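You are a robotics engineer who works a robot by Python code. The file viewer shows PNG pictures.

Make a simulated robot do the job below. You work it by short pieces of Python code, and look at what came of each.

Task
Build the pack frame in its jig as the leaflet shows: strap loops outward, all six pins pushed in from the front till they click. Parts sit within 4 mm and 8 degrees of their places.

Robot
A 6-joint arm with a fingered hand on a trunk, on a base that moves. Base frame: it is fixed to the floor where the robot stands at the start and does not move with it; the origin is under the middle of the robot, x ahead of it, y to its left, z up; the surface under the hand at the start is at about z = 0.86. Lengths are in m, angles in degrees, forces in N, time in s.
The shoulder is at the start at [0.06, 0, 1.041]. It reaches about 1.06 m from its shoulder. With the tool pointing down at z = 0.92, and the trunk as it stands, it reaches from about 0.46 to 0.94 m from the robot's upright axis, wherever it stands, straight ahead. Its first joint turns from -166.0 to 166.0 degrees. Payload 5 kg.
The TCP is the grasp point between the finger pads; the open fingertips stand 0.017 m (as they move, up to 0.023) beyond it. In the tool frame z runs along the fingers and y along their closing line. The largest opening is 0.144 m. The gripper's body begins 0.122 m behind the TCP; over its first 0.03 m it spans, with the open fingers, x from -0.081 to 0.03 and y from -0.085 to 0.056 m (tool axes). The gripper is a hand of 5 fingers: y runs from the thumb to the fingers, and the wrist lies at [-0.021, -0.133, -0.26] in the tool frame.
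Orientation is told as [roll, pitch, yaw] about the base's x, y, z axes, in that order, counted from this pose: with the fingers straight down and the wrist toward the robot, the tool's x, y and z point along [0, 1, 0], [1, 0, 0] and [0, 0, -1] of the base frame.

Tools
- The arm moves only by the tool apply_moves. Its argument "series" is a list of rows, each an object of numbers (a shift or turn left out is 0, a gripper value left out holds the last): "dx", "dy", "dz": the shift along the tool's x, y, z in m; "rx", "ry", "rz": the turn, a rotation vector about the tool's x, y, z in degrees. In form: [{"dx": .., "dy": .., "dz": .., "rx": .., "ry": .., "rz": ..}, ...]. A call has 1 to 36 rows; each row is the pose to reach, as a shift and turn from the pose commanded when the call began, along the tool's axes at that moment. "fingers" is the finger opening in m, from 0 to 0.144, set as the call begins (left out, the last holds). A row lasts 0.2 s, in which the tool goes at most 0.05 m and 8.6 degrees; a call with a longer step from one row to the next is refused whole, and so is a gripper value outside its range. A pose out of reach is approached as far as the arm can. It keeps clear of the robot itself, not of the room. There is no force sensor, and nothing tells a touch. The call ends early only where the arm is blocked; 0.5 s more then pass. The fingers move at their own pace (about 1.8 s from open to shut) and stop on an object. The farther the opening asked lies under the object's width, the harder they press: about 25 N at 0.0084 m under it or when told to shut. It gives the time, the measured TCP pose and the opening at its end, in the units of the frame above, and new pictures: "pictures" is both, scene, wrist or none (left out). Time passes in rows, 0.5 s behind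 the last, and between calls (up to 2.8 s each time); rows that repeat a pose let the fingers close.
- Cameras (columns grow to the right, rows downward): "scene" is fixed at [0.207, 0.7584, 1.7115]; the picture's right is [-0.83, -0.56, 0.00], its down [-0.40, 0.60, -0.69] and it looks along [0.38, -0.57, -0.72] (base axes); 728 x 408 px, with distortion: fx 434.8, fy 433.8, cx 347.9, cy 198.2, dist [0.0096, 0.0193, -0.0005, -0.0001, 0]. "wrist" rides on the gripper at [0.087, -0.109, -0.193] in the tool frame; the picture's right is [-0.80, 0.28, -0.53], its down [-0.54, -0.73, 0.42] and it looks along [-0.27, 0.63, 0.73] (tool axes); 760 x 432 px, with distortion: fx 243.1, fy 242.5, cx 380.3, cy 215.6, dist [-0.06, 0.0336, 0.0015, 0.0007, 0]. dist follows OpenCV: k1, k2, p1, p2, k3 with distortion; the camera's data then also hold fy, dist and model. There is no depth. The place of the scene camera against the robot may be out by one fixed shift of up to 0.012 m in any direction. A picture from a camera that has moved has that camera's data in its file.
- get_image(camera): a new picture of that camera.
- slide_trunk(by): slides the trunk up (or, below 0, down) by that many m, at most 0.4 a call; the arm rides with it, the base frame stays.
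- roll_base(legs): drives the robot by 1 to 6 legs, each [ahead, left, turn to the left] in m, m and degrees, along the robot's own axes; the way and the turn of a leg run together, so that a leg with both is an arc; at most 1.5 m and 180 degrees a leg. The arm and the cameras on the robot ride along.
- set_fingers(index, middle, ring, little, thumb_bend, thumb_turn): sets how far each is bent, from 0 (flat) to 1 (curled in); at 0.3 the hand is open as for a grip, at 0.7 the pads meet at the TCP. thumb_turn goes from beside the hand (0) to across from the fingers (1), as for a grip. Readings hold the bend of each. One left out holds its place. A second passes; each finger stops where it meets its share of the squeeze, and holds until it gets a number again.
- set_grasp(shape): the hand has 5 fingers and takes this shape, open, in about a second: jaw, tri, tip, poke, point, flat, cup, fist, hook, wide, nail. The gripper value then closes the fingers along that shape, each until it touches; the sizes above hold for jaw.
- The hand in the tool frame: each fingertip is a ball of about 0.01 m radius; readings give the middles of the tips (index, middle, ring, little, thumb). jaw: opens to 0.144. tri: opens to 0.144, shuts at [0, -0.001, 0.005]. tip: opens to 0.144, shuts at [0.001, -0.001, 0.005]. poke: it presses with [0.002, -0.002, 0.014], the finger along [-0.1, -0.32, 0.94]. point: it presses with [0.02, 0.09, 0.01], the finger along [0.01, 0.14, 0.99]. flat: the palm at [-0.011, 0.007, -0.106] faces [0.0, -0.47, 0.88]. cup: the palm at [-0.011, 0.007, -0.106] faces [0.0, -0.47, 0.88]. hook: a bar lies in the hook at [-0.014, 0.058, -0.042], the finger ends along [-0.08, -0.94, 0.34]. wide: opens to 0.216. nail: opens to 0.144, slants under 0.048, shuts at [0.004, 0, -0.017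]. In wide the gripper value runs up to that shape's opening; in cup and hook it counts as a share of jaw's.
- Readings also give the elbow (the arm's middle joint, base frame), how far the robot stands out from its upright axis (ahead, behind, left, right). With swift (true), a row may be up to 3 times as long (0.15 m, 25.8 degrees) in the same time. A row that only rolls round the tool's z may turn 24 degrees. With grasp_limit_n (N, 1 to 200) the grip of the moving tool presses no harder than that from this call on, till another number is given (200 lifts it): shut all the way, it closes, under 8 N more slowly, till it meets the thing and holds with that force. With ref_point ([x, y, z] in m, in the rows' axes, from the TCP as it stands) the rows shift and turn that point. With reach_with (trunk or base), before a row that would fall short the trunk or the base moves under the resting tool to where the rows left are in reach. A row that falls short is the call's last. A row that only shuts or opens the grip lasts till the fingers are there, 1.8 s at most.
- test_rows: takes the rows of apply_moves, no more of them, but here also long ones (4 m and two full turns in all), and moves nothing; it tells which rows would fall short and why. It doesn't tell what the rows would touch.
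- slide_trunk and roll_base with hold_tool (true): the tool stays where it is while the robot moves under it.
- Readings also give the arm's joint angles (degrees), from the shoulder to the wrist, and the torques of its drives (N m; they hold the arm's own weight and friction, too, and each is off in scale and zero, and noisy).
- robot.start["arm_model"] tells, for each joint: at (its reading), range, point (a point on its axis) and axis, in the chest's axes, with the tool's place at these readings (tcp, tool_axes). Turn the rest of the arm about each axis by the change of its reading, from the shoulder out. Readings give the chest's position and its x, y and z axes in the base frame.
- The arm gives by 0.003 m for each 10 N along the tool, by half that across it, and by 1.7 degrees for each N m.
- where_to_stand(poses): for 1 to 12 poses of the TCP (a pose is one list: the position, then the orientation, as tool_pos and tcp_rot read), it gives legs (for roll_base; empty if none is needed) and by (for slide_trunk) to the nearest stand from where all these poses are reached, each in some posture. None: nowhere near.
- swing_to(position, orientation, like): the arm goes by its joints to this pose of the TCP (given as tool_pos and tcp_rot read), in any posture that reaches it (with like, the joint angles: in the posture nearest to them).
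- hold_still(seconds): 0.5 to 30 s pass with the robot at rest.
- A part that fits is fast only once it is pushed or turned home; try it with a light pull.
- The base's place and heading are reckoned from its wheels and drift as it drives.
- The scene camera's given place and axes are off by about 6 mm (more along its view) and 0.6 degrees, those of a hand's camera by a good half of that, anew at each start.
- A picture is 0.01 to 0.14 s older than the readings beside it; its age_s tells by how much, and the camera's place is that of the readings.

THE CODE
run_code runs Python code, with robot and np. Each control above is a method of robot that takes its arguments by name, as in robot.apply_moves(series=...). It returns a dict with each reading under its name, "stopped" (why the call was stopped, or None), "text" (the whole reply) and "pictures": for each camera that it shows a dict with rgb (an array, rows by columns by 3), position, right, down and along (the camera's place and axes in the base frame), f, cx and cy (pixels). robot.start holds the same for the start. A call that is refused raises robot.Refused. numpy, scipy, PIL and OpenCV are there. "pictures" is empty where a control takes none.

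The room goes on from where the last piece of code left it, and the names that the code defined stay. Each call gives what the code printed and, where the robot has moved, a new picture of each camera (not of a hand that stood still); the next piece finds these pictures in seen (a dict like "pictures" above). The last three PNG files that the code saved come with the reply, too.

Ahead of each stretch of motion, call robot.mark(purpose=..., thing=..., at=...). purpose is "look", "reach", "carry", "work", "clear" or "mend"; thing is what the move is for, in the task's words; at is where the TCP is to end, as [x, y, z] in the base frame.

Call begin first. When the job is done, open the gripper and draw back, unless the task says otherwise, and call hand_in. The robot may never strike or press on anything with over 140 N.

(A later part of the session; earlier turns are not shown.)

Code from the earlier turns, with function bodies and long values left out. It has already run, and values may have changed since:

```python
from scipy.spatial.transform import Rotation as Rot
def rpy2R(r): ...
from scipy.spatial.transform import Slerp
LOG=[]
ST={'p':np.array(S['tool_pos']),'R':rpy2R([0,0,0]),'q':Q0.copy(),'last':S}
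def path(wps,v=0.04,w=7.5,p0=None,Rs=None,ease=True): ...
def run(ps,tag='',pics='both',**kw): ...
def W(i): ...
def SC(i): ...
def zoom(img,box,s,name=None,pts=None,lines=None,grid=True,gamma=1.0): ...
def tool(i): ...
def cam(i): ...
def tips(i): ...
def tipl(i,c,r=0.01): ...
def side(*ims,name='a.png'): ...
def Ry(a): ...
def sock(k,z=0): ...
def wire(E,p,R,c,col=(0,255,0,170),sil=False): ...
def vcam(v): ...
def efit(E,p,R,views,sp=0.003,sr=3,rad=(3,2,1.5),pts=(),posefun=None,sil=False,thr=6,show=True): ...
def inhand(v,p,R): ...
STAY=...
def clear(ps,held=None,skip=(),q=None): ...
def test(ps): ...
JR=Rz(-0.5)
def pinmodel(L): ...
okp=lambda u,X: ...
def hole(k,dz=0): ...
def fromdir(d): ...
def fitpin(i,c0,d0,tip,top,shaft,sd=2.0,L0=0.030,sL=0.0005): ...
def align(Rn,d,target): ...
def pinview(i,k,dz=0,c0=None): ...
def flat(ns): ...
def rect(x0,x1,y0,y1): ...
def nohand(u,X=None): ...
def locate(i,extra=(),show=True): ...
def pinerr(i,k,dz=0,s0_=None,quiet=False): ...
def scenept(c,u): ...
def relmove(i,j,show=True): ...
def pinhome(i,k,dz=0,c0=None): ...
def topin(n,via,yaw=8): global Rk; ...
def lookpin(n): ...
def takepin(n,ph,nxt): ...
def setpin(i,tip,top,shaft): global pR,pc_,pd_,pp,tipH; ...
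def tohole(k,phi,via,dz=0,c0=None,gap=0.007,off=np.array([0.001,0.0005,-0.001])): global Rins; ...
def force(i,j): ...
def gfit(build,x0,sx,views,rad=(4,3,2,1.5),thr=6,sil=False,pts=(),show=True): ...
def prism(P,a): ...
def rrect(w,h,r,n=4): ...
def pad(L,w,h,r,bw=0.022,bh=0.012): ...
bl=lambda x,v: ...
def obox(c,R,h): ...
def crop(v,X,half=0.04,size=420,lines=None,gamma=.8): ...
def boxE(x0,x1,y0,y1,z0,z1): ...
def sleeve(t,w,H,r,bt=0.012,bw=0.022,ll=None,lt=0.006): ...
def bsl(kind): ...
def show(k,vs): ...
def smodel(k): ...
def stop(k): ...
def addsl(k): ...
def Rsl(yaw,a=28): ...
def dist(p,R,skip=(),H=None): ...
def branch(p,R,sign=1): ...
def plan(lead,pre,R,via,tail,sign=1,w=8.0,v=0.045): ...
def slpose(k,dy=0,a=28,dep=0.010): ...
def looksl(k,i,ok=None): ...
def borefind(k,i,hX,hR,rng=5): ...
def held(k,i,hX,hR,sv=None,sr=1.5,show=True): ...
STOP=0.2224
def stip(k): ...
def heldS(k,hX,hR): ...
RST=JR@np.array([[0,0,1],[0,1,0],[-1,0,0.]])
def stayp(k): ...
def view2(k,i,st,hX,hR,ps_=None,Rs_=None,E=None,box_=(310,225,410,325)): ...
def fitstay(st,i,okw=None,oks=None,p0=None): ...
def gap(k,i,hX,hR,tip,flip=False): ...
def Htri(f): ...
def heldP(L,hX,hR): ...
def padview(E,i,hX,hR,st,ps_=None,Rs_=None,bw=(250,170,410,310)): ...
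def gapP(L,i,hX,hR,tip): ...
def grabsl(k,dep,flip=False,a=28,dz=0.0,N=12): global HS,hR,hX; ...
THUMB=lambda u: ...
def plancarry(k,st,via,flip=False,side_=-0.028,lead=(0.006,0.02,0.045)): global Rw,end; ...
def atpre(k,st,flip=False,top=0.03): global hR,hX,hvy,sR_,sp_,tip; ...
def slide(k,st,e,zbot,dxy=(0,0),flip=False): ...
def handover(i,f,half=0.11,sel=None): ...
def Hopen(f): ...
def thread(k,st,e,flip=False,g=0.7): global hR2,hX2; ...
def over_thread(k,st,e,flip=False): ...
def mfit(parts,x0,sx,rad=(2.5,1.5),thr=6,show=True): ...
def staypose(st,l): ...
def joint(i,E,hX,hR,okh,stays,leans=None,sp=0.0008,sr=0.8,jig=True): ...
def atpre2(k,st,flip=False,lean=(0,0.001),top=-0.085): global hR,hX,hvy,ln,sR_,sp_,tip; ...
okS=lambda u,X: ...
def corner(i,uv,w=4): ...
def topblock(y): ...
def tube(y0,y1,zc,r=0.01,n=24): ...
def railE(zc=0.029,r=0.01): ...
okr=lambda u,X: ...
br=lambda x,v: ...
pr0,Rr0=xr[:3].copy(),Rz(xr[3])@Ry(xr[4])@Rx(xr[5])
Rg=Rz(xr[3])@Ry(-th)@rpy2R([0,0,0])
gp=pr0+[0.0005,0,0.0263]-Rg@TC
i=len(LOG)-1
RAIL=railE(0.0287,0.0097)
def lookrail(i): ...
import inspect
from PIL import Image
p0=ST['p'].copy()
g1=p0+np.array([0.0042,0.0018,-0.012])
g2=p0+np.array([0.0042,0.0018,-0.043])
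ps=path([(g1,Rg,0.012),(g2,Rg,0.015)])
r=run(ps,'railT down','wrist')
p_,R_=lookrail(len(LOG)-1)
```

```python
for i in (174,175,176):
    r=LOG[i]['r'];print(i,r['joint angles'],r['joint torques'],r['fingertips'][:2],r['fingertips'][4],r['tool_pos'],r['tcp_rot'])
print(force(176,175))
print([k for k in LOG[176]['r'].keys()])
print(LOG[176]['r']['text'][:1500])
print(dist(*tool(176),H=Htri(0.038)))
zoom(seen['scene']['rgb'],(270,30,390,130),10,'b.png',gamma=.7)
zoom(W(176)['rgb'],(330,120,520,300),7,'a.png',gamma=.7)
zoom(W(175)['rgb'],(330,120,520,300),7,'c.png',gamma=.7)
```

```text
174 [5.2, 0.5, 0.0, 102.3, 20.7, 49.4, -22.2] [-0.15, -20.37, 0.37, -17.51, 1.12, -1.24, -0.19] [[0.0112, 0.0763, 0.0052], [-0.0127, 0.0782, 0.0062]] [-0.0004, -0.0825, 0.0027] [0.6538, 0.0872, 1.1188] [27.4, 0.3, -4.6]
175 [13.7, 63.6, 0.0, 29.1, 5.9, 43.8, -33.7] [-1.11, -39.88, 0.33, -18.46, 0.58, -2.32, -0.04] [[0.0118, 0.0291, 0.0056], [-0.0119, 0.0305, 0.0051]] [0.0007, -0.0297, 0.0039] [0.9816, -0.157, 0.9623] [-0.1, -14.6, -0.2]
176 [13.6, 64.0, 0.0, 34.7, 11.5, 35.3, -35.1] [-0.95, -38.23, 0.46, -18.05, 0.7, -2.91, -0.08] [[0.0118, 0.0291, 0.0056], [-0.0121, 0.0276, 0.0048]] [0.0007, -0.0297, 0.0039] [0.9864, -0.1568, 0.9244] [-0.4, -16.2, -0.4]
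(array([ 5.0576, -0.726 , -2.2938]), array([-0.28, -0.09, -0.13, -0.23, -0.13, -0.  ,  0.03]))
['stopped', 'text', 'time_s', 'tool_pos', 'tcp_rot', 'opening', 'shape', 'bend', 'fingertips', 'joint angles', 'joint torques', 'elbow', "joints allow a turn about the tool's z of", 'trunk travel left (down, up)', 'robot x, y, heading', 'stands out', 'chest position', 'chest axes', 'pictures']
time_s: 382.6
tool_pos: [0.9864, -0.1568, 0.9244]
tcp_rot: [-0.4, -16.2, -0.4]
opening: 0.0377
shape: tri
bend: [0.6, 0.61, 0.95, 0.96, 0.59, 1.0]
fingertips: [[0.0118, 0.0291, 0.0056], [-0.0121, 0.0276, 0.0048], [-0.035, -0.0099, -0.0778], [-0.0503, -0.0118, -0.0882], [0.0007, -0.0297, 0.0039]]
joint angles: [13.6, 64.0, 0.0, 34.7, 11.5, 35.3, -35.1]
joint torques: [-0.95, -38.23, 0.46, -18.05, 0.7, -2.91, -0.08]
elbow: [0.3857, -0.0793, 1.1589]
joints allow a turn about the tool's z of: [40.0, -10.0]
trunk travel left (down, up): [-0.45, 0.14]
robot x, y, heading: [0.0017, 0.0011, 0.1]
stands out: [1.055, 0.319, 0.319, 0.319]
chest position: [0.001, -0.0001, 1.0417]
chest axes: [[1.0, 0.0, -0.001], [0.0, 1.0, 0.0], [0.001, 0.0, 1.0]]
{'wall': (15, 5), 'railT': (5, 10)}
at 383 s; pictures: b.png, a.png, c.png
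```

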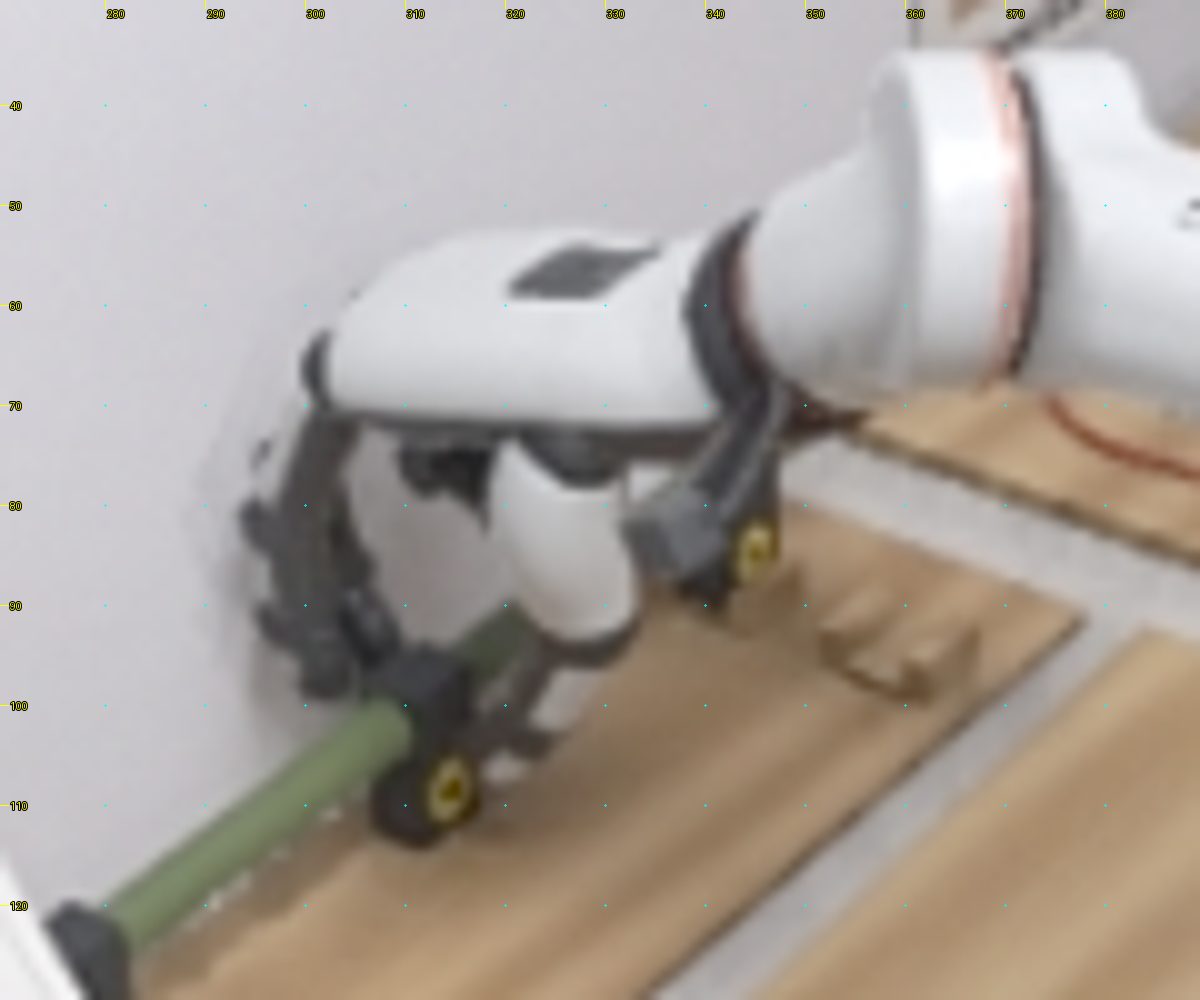

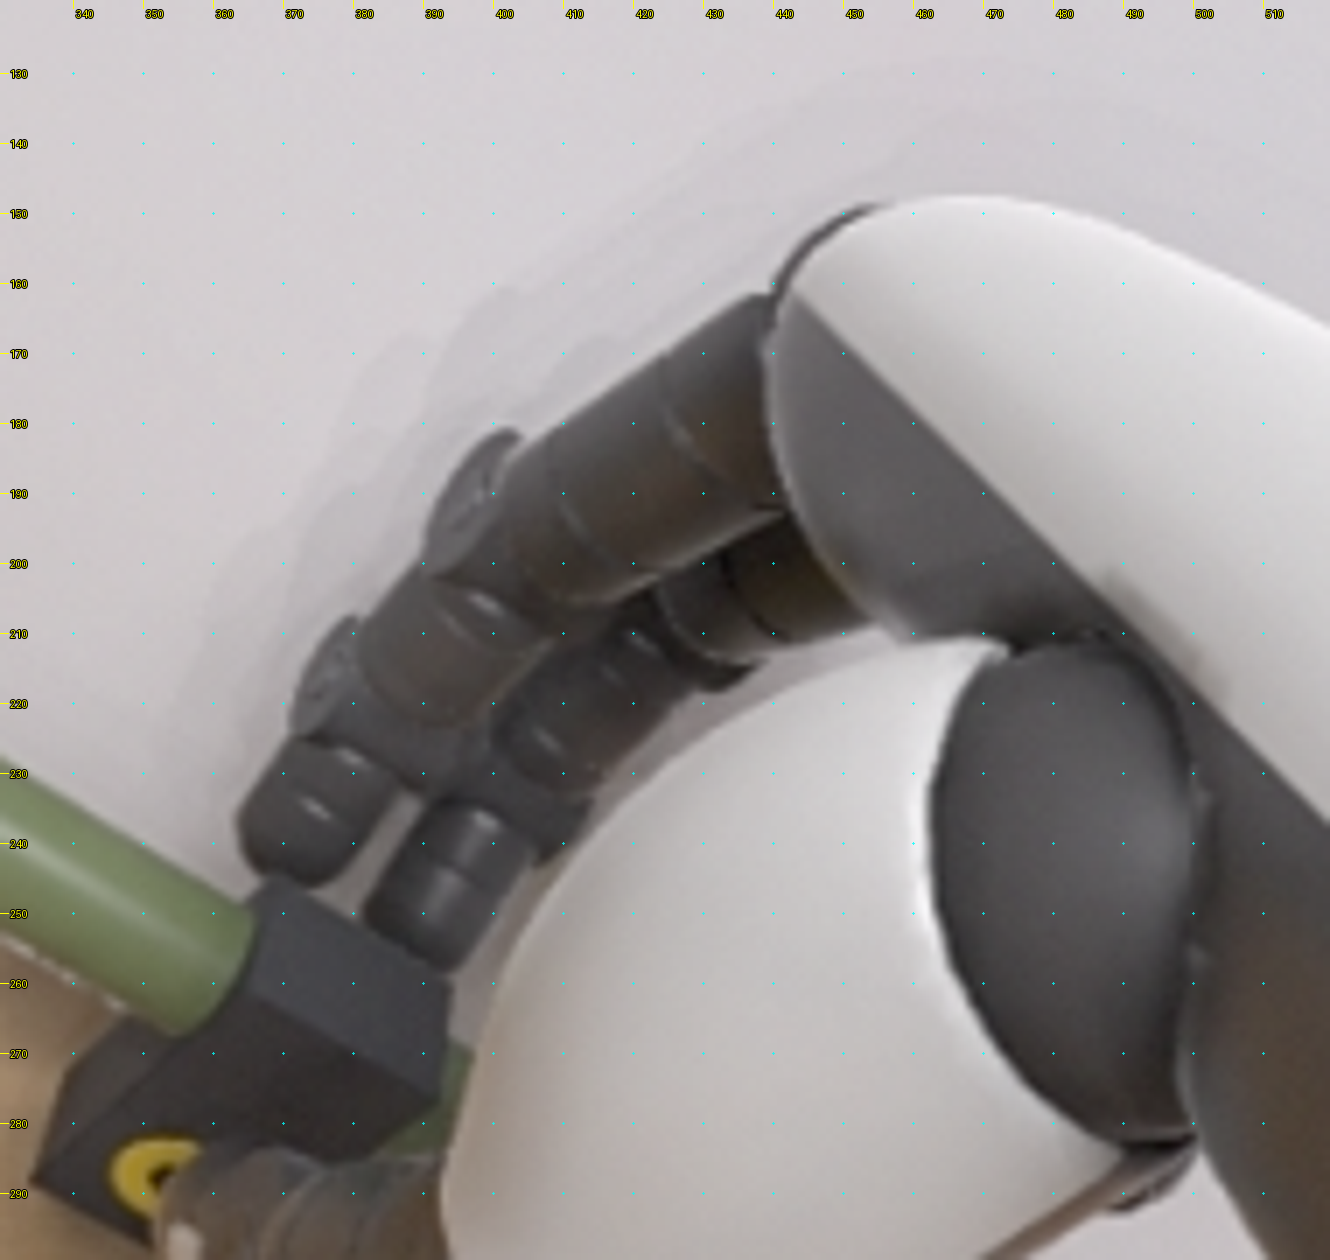

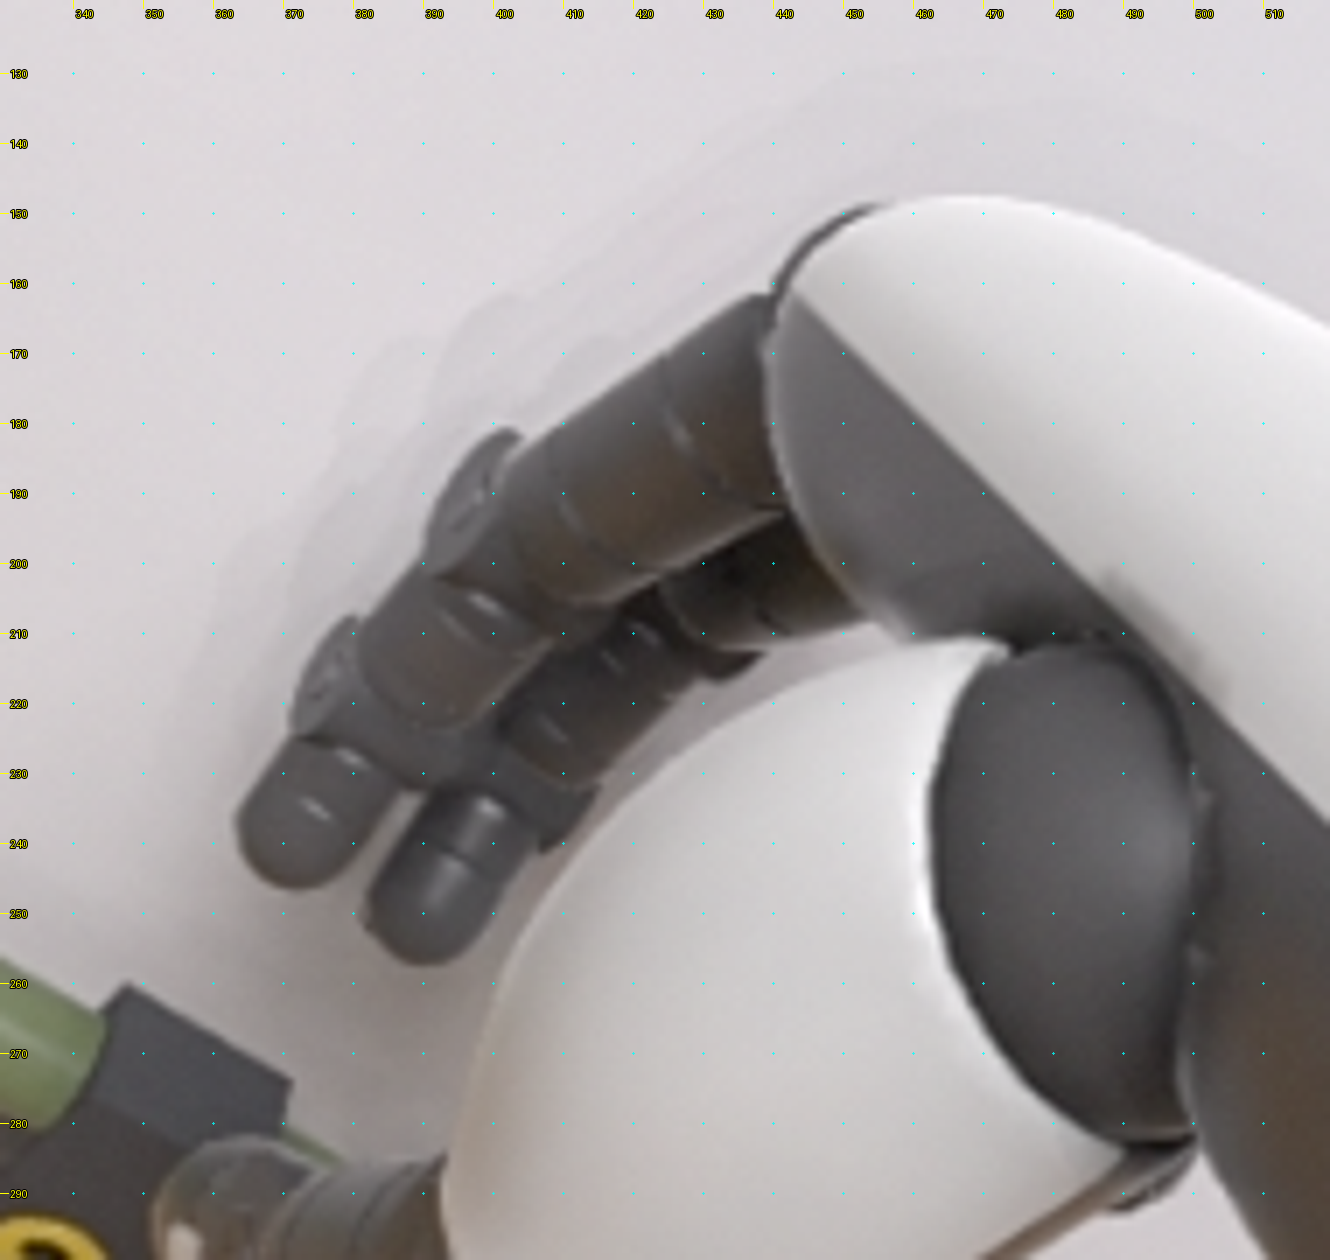

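```python
g3=ST['p']+np.array([-0.002,0,0])
robot.mark(purpose='reach',thing='top rail',at=g3.tolist())
r=run([(g3,Rg)]*5,'railT grip','both',fingers=0.0,grasp_limit_n=25)
i=len(LOG)-1
print(r['fingertips'])
p_,R_=lookrail(i);print(p_,Rot.from_matrix(R_).as_euler('xyz',degrees=True));print(force(i,175))
```

```text
#177 t=384.8 stop=None pos=[0.9831, -0.1537, 0.9198] rot=[-0.2, -14.6, -0.3] err_mm=[-1.6 -1.   0. ] err_deg=[-0.19  0.4  -0.07] open=0.0168 q=[13.4, 64.1, 0.0, 34.1, 9.8, 37.4, -34.6] tq=[-0.31, -42.75, 0.39, -18.98, 0.79, -2.49, 0.01] chest=[0.0034, 0.0015, 1.0406]
[[0.0123, 0.0172, 0.0049], [-0.0133, 0.0169, 0.0051], [-0.0352, -0.0082, -0.0917], [-0.0525, -0.0079, -0.0991], [0.0001, -0.0204, 0.0042]]
efit [(177, 203, 0.12)] d [-2.5  1.1 -0.5] [ 0.02 -0.24  0.02] sd [0.21 0.21 0.21] [0.1  0.28 0.09] []
tips in rail mm [[ 17.2  12.7  30.2]
 [ 16.9 -12.9  30.1]
 [-19.3   0.5  21.2]]
[ 0.9842 -0.1534  0.8895] [ 0.1763  0.5548 -0.2656]
(array([-1.7402, -0.2345,  2.9658]), array([-0.32,  0.3 , -0.06, -0.86, -0.15,  0.03, -0.04]))
at 385 s; pictures: scene, wrist, a.png
```

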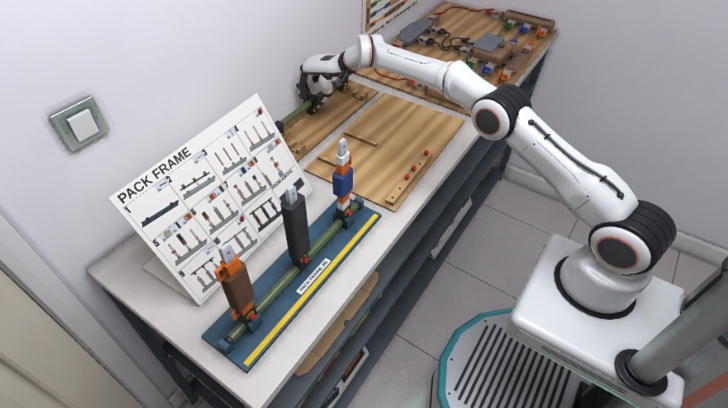

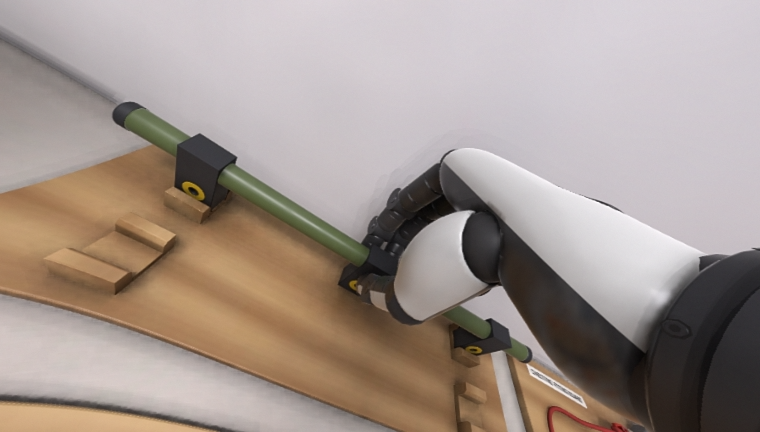

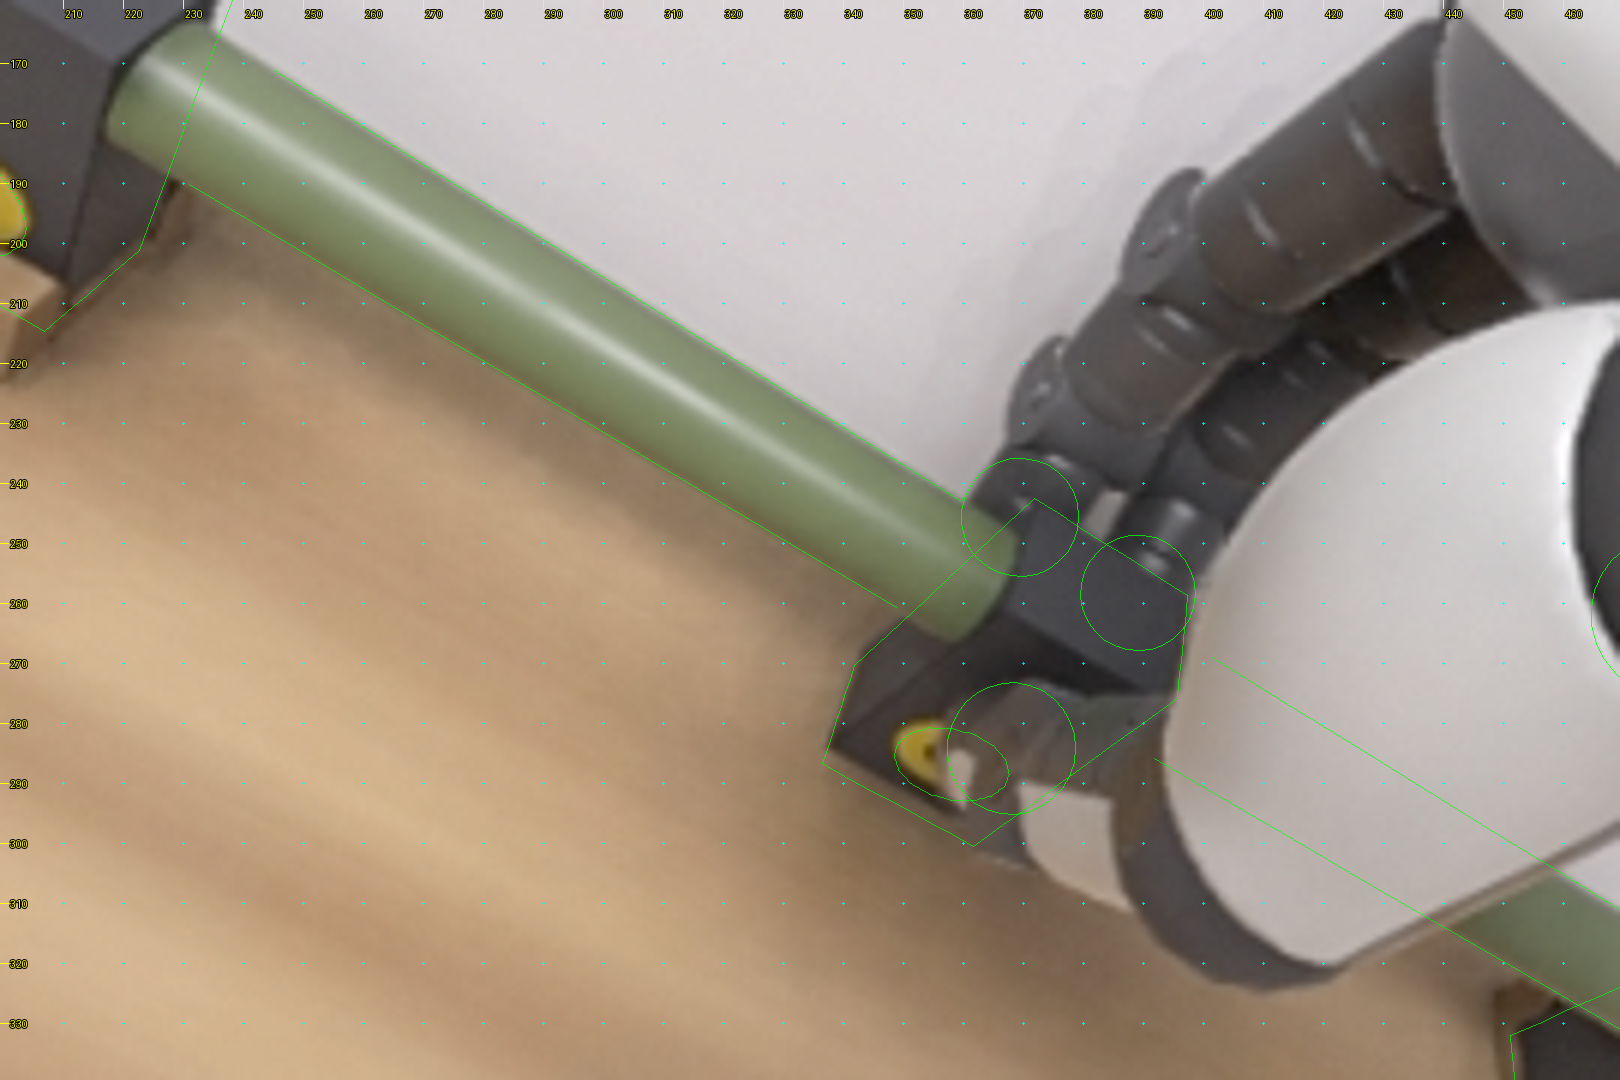

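```python
p0=ST['p'].copy()
w1=p0+[-0.001,0,0.022];w2=p0+[-0.02,0,0.06];w3=np.array([0.90,-0.145,1.04]);w4=np.array([0.84,-0.125,1.10])
ps=path([(w1,Rg,0.011),(w2,Rg,0.025),(w3,Rg,0.04),(w4,Rg,0.04)])
test(ps)
HS=Htri(0.017)
hold=[[y,-0.0,0.0,0.014] for y in np.linspace(-0.23,0.23,24)]+[[y,0,0.04,0.018] for y in(-0.17,0,0.17)]
qs=clear(ps,held=hold,skip=('railT',))
robot.mark(purpose='carry',thing='top rail',at=w4.tolist())
r=run(ps,'railT lift','both')
print(r['fingertips'])
```

```text
every row is in reach
rows 10 ikerr 0.0 qend [ 14.  26.   0.  74.  12.  37. -36.] maxstep 9.0 clear(d,row,sphere) {'table': (0.007, 0, 53), 'leaf': (0.019, 7, 52), 'wall': (0.021, 0, 11), 'rig': (0.028, 0, 29)}
#178 t=387.3 stop=None pos=[0.8393, -0.1257, 1.0997] rot=[0.0, -14.8, -0.3] err_mm=[-0.7 -0.7 -0.3] err_deg=[ 0.    0.2  -0.01] open=0.0163 q=[14.1, 25.3, 0.0, 73.7, 11.3, 36.6, -35.9] tq=[0.24, -31.65, 0.74, -19.65, 0.67, -2.34, -0.09] chest=[0.0037, 0.0, 1.041]
[[0.0123, 0.0172, 0.0049], [-0.0132, 0.0161, 0.0051], [-0.036, -0.0067, -0.0932], [-0.0518, -0.0064, -0.1004], [0.0004, -0.0212, 0.0044]]
at 387 s; pictures: scene, wrist
```

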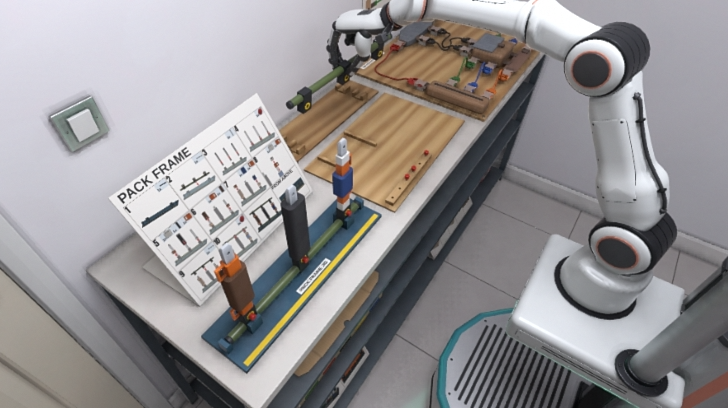

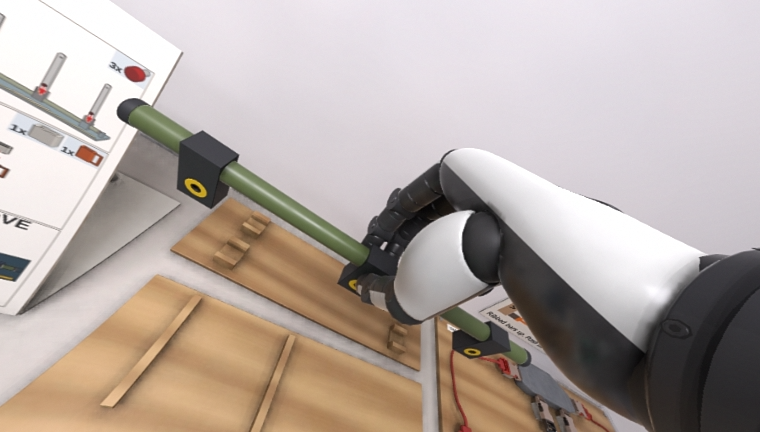

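```python
t,R=tool(177);hX=R.T@(p_-t);hR=R.T@R_
# start with a roll of -5 deg about the tube axis
ax=np.array([0,0,0.0287]);D=Ry(-5);hX0=hX+hR@(ax-D@ax);hR0=hR@D
i=178
okw=lambda u,X:nohand(u)
hX1,hR1=efit(RAIL,hX0,hR0,[(i,okw)],sp=0.002,sr=5,rad=(4,3,2,1.5),posefun=inhand,sil=True)
t,R=tool(i);pw,Rw=t+R@hX1,R@hR1
print(hX1,pw,Rot.from_matrix(Rw).as_euler('xyz',degrees=True))
print('tips in rail mm',np.array([(Rw.T@(X-pw)*1e3).round(1) for X in np.array(tips(i))[[0,1,4]]]))
zoom(W(i)['rgb'],(105,85,405,310),5,'a.png',gamma=.7,lines=wire(RAIL,pw,Rw,cam(i),sil=True))
zoom(W(i)['rgb'],(430,290,550,380),10,'b.png',gamma=.7,lines=wire(RAIL,pw,Rw,cam(i),sil=True))
zoom(SC(i)['rgb'],(275,25,405,125),10,'c.png',gamma=.7,lines=wire(RAIL,pw,Rw,vcam(f'S{i}'),sil=True))
```

```text
efit [(178, 288, 0.1)] d [ 0.9 -0.7 -1.7] [-1.66  0.14  1.16] sd [0.15 0.09 0.16] [0.19 0.09 0.05] []
[ 0.0006 -0.0055  0.0285] [ 0.8409 -0.1247  1.0705] [ 0.7648 -6.3194 -1.4516]
tips in rail mm [[ 18.7  12.4  26.6]
 [ 18.1 -13.1  26.5]
 [-19.1  -0.3  21.6]]
at 387 s; pictures: a.png, b.png, c.png
```

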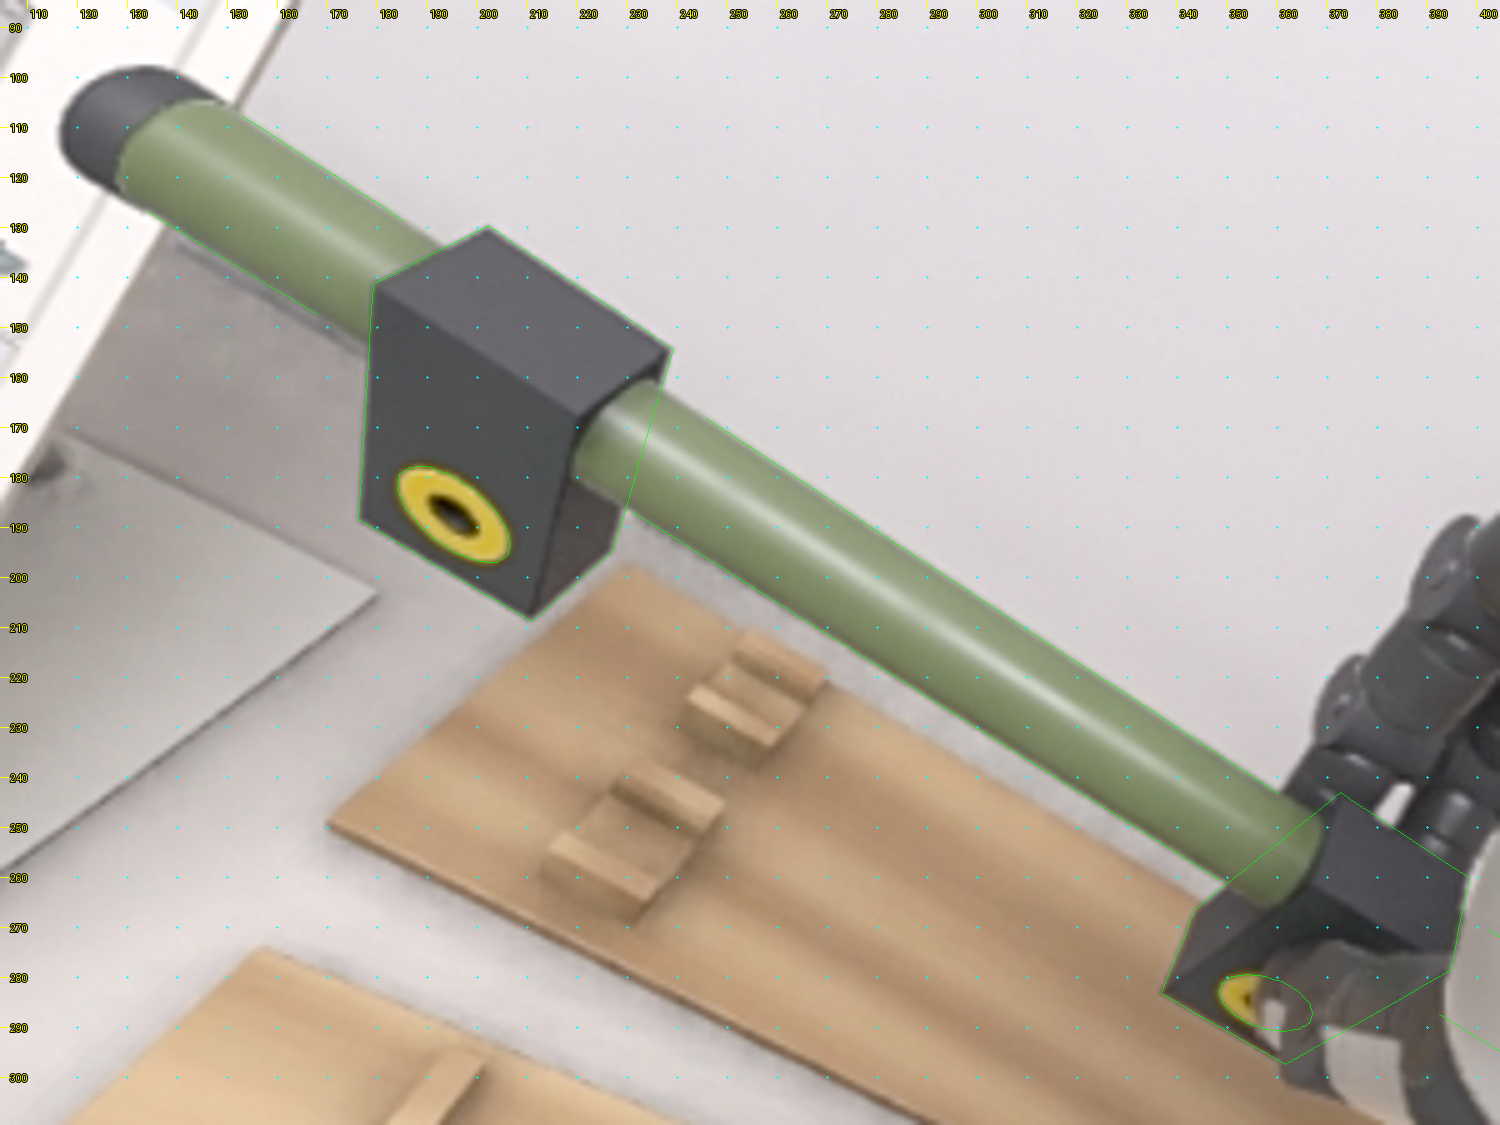

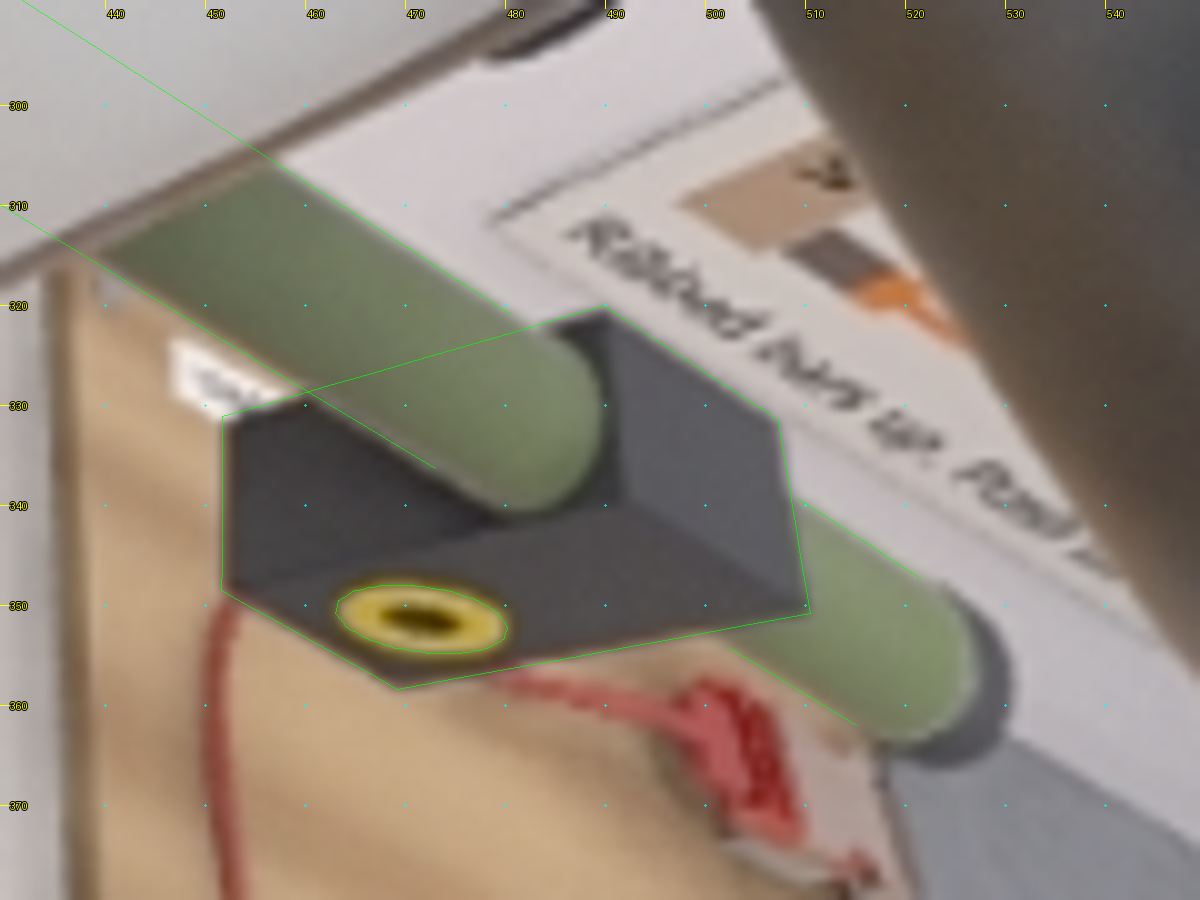

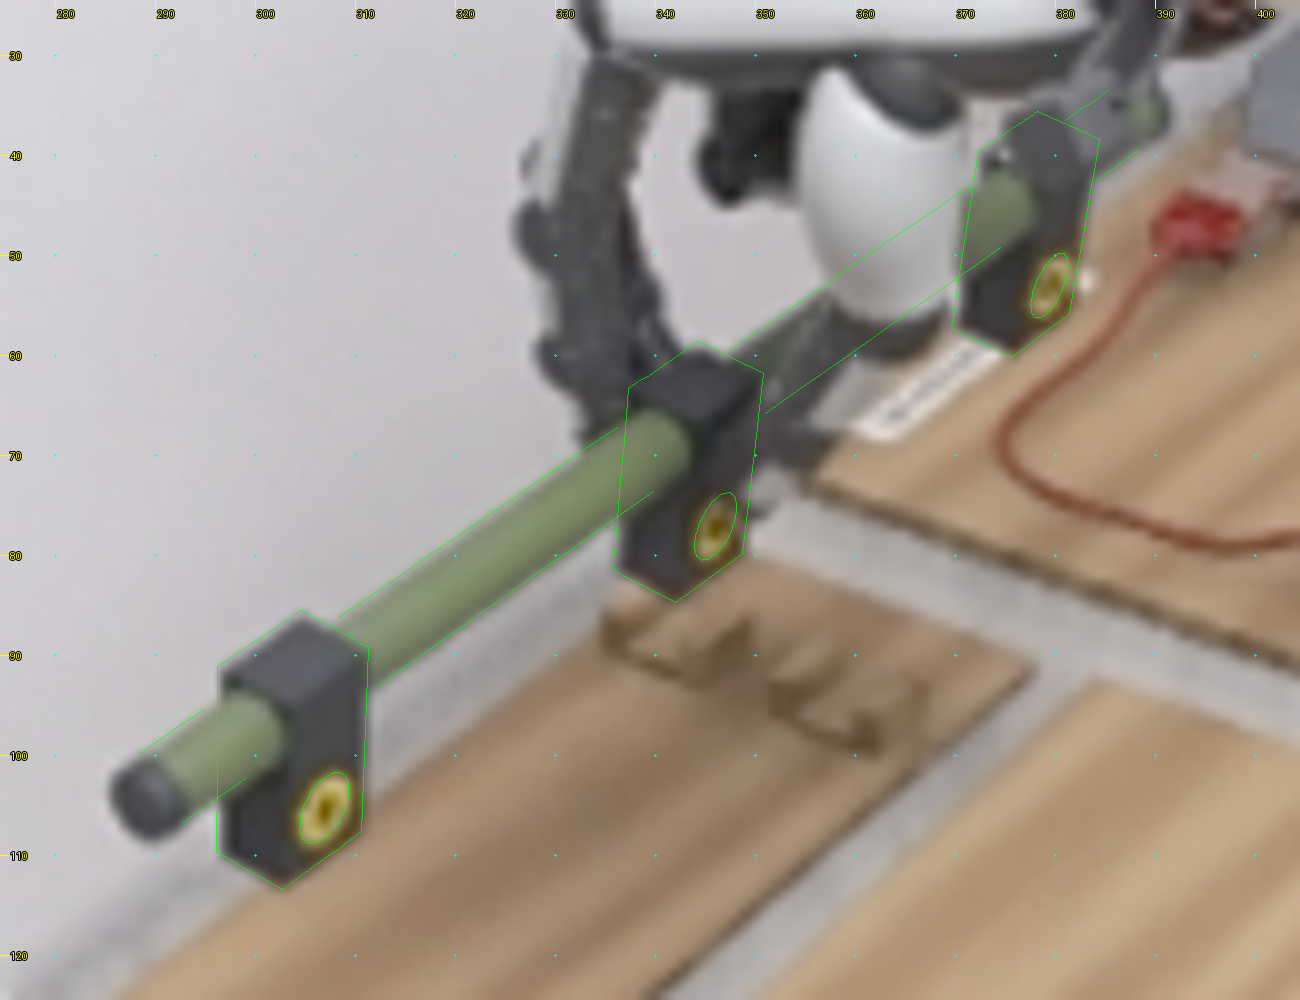

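```python
hXr,hRr=hX1,hR1
Xt=sock('M',0.206)+JR@[-0.0005,0,0];Xa=Xt+[0,0,0.0164+0.017+0.010]
Ra=JR@hRr.T;pa=Xa-Ra@hXr
print(Xt,Xa,pa,Rot.from_matrix(Ra@rpy2R([0,0,0]).T).as_euler('xyz',degrees=True))
hold=[np.r_[hXr+hRr@[0,y,0.0287],0.012] for y in np.linspace(-0.23,0.23,40)]+[np.r_[hXr+hRr@[0,y,0.0],0.018] for y in(-0.17,0,0.17)]
from scipy.special import comb
def bez(C,n=30):
    C=np.array(C,float);m=len(C)-1
    return [sum(comb(m,k)*s**k*(1-s)**(m-k)*C[k] for k in range(m+1)) for s in np.linspace(0,1,n+1)[1:]]
P=bez([ST['p'],[0.72,-0.11,1.27],[0.64,0.0,1.28],[0.635,0.33,1.27],pa+[0,0,0.06],pa+[0,0,0.012]])
sl=Slerp([0,1],Rot.from_matrix([ST['R'],Ra]))
wps=[(p,sl(min(1,(k+1)/24)).as_matrix(),0.045 if k<27 else 0.02) for k,p in enumerate(P)]+[(pa,Ra,0.008)]
psr=path(wps);test(psr);qs=clear(psr,held=hold,skip=('railT',));print(np.array([p for p,R in psr]).round(3));print(qs.round()[::3])
qs=clear(psr[:-3],held=hold,skip=('railT',))
```

```text
[0.6343 0.3436 1.1226] [0.6343 0.3436 1.166 ] [0.6355 0.3434 1.195 ] [-0.7041 -8.4509  0.6579]
every row is in reach
rows 18 ikerr 0.0 qend [-39.  11.   0.  77. -51.  68.  28.] maxstep 6.0 clear(d,row,sphere) {'stayL': (0.008, 17, 71), 'stayM': (0.008, 17, 70), 'stayR': (0.008, 17, 69), 'padM': (0.046, 17, 70), 'topL': (0.046, 17, 71), 'topR': (0.046, 17, 69)}
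[[ 0.827 -0.123  1.117]
 [ 0.802 -0.115  1.15 ]
 [ 0.775 -0.101  1.18 ]
 [ 0.749 -0.079  1.206]
 [ 0.726 -0.05   1.226]
 [ 0.706 -0.015  1.241]
 [ 0.69   0.023  1.251]
 [ 0.676  0.062  1.258]
 [ 0.666  0.103  1.262]
 [ 0.657  0.145  1.263]
 [ 0.65   0.187  1.263]
 [ 0.644  0.229  1.261]
 [ 0.64   0.271  1.256]
 [ 0.637  0.313  1.247]
 [ 0.636  0.341  1.224]
 [ 0.636  0.343  1.206]
 [ 0.636  0.343  1.199]
 [ 0.636  0.343  1.195]]
[[ 14.  23.   0.  75.  10.  38. -36.]
 [ 11.   9.   0.  80.   0.  48. -30.]
 [ -0.  -0.   0.  84. -15.  55. -14.]
 [-17.  -1.   0.  83. -32.  62.   4.]
 [-32.   6.   0.  75. -46.  71.  17.]
 [-39.  12.   0.  75. -51.  70.  27.]]
rows 15 ikerr 0.0 qend [-39.  12.   0.  72. -51.  72.  24.] maxstep 6.0 clear(d,row,sphere) {'stayL': (0.037, 14, 71), 'stayM': (0.037, 14, 70), 'stayR': (0.037, 14, 69)}
at 387 s; pictures: scene, wrist
```

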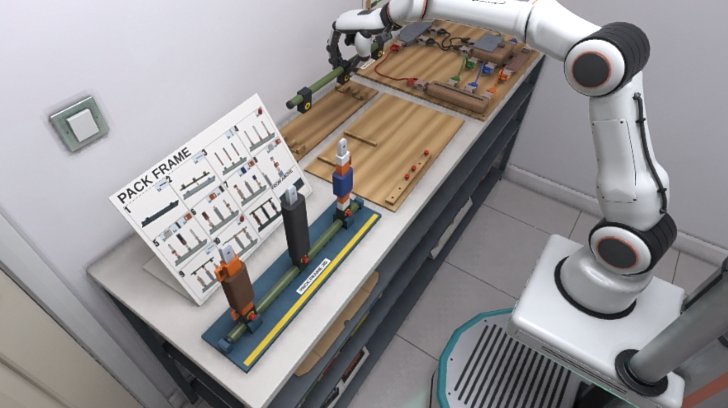

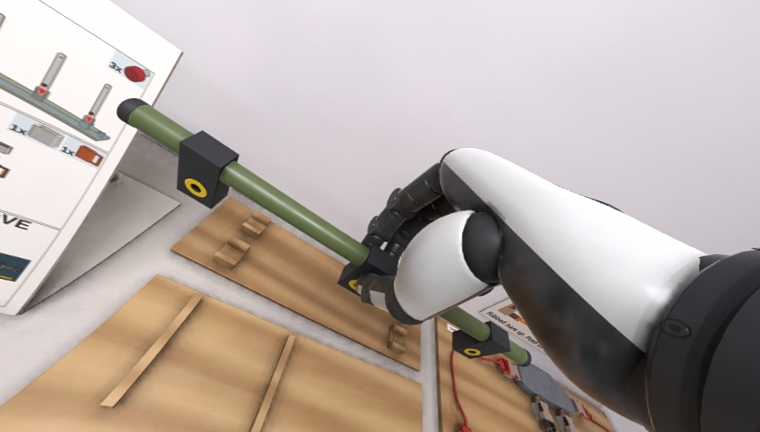

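```python
wps=[(p,sl(min(1,(k+1)/24)).as_matrix(),0.04 if k<26 else 0.018) for k,p in enumerate(P)]+[(pa+[0,0,0.004],Ra,0.008)]
psr=path(wps)
robot.mark(purpose='carry',thing='top rail',at=(pa+[0,0,0.004]).tolist())
r=run(psr,'railT over','both');print(r['fingertips'])
```

```text
#179 t=392.1 stop=None pos=[0.6331, 0.3436, 1.1996] rot=[-0.8, -8.4, 0.6] err_mm=[-2.4  0.2  0.6] err_deg=[-0.1   0.05 -0.07] open=0.0163 q=[-38.7, 11.2, 0.0, 76.1, -50.7, 68.8, 27.5] tq=[-0.02, -25.41, 0.38, -18.56, -1.79, -2.47, -0.08] chest=[0.0016, 0.0021, 1.0404]
[[0.0123, 0.0172, 0.0049], [-0.0132, 0.0161, 0.0051], [-0.036, -0.0067, -0.0932], [-0.0518, -0.0064, -0.1004], [-0.0001, -0.0211, 0.0042]]
at 392 s; pictures: scene, wrist
```

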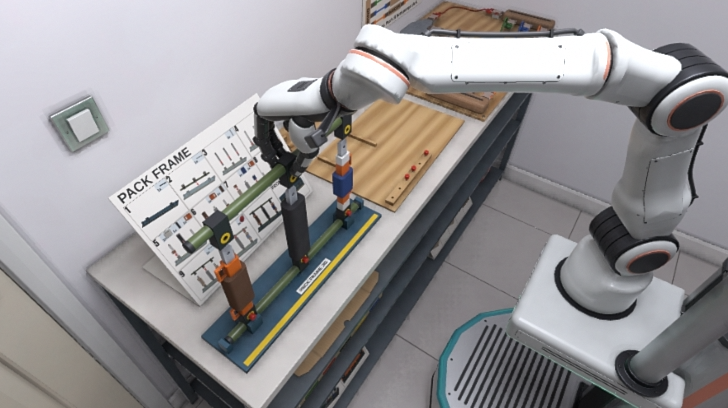

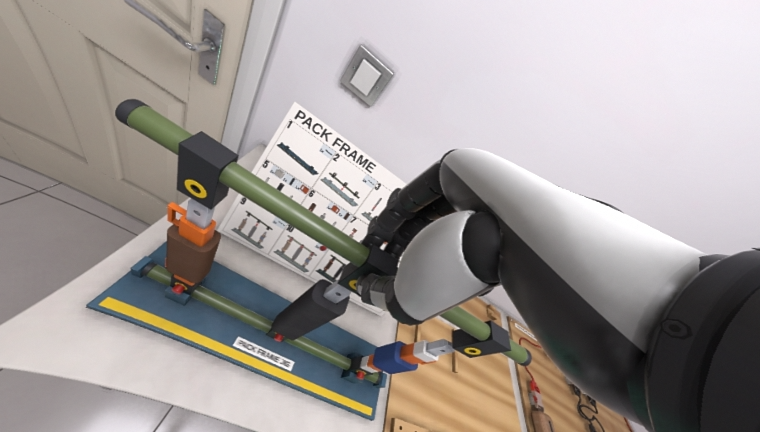

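```python
i=179
print(STOP, RST.round(3), len(STAY))
ztop=0.12
oktip=lambda u,X:nohand(u) and (RST@X)[2]>0.085
oktips=lambda u,X:(RST@X)[2]>0.085
oktipL=lambda u,X:nohand(u) and 0.085<(RST@X)[2]
def oks_rail(u,X): return X[1]>0.03 or abs(X[1]+0.17)<0.02 and X[2]<0.012 or (abs(X[1])<0.02 and X[2]<0.0)
hXr,hRr,ln=joint(i,RAIL,hXr,hRr,(okw,oks_rail),{'L':(oktip,oktips),'M':(oktip,oktips),'R':(oktip,oktips)},leans={'L':(-0.0013,0),'M':(-0.001,0.0003),'R':(0,0.0008)})
def railrep(i,hX,hR,ln,show=True):
    t,R=tool(i);pw,Rw=t+R@hX,R@hR
    print('rail hole mid',pw,'euler vs jig',Rot.from_matrix(JR.T@Rw).as_euler('xyz',degrees=True).round(2))
    for k,y in(('L',.17),('M',0),('R',-.17)):
        m=pw+Rw@[0,y,-0.017];s=stip(k)+JR@[*ln[k],0];print(' ',k,'mouth-tip mm',(JR.T@(m-s)*1e3).round(1),' hole z',(pw+Rw@[0,y,0])[2].round(4))
    if show:
        for v,fn,sz in((i,'a.png',0.035),(f'S{i}','b.png',0.035)):
            c=vcam(v);L=wire(RAIL,pw,Rw,c,sil=True)
            for k in 'LMR':L+=wire(STAY,*staypose(k,ln[k]),c,col=(255,0,255,170),sil=True)
            ims=[crop(v,stip(k),sz,600,L) for k in 'LMR']
            side(ims,fn)
    return pw,Rw
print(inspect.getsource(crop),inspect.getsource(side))
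```

```text
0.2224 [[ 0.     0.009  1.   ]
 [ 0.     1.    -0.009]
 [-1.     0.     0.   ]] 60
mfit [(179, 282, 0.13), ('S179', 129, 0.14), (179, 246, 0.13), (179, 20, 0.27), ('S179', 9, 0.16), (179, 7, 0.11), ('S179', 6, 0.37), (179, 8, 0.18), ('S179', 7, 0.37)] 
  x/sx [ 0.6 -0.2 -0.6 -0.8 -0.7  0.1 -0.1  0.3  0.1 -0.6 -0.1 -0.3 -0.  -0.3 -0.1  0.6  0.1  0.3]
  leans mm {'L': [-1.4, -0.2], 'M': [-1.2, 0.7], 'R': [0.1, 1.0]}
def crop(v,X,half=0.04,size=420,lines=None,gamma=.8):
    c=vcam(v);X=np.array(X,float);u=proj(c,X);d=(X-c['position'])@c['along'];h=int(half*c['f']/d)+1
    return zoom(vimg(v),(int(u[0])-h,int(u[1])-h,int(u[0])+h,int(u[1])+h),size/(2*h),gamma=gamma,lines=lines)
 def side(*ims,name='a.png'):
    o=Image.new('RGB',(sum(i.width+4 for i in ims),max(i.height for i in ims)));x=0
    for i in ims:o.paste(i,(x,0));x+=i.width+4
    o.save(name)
at 392 s; pictures: none, as the robot has not moved
```

```python
def railrep(i,hX,hR,ln,show=True):
    t,R=tool(i);pw,Rw=t+R@hX,R@hR
    print('rail hole mid',pw,'euler vs jig',Rot.from_matrix(JR.T@Rw).as_euler('xyz',degrees=True).round(2))
    for k,y in(('L',.17),('M',0),('R',-.17)):
        m=pw+Rw@[0,y,-0.017];s=stip(k)+JR@[*ln[k],0];print(' ',k,'mouth-tip mm',(JR.T@(m-s)*1e3).round(1),' hole z',(pw+Rw@[0,y,0])[2].round(4))
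    if show:
        out=[]
        for v in(i,f'S{i}'):
            c=vcam(v);L=wire(RAIL,pw,Rw,c,sil=True)
            for k in 'LMR':L+=wire(STAY,*staypose(k,ln[k]),c,col=(255,0,255,170),sil=True)
            out.append([crop(v,stip(k),0.04,600,L) for k in 'LMR'])
        side(*out[0],name='a.png');side(*out[1],name='b.png')
    return pw,Rw
pw,Rw=railrep(i,hXr,hRr,ln)
```

```text
rail hole mid [0.6331 0.3438 1.1699] euler vs jig [-0.41 -0.58  0.09]
  L mouth-tip mm [-0.5  0.3 12.7]  hole z 1.1687
  M mouth-tip mm [-0.4 -0.7 13.9]  hole z 1.1699
  R mouth-tip mm [-1.4 -1.  15.1]  hole z 1.1711
at 392 s; pictures: a.png, b.png
```

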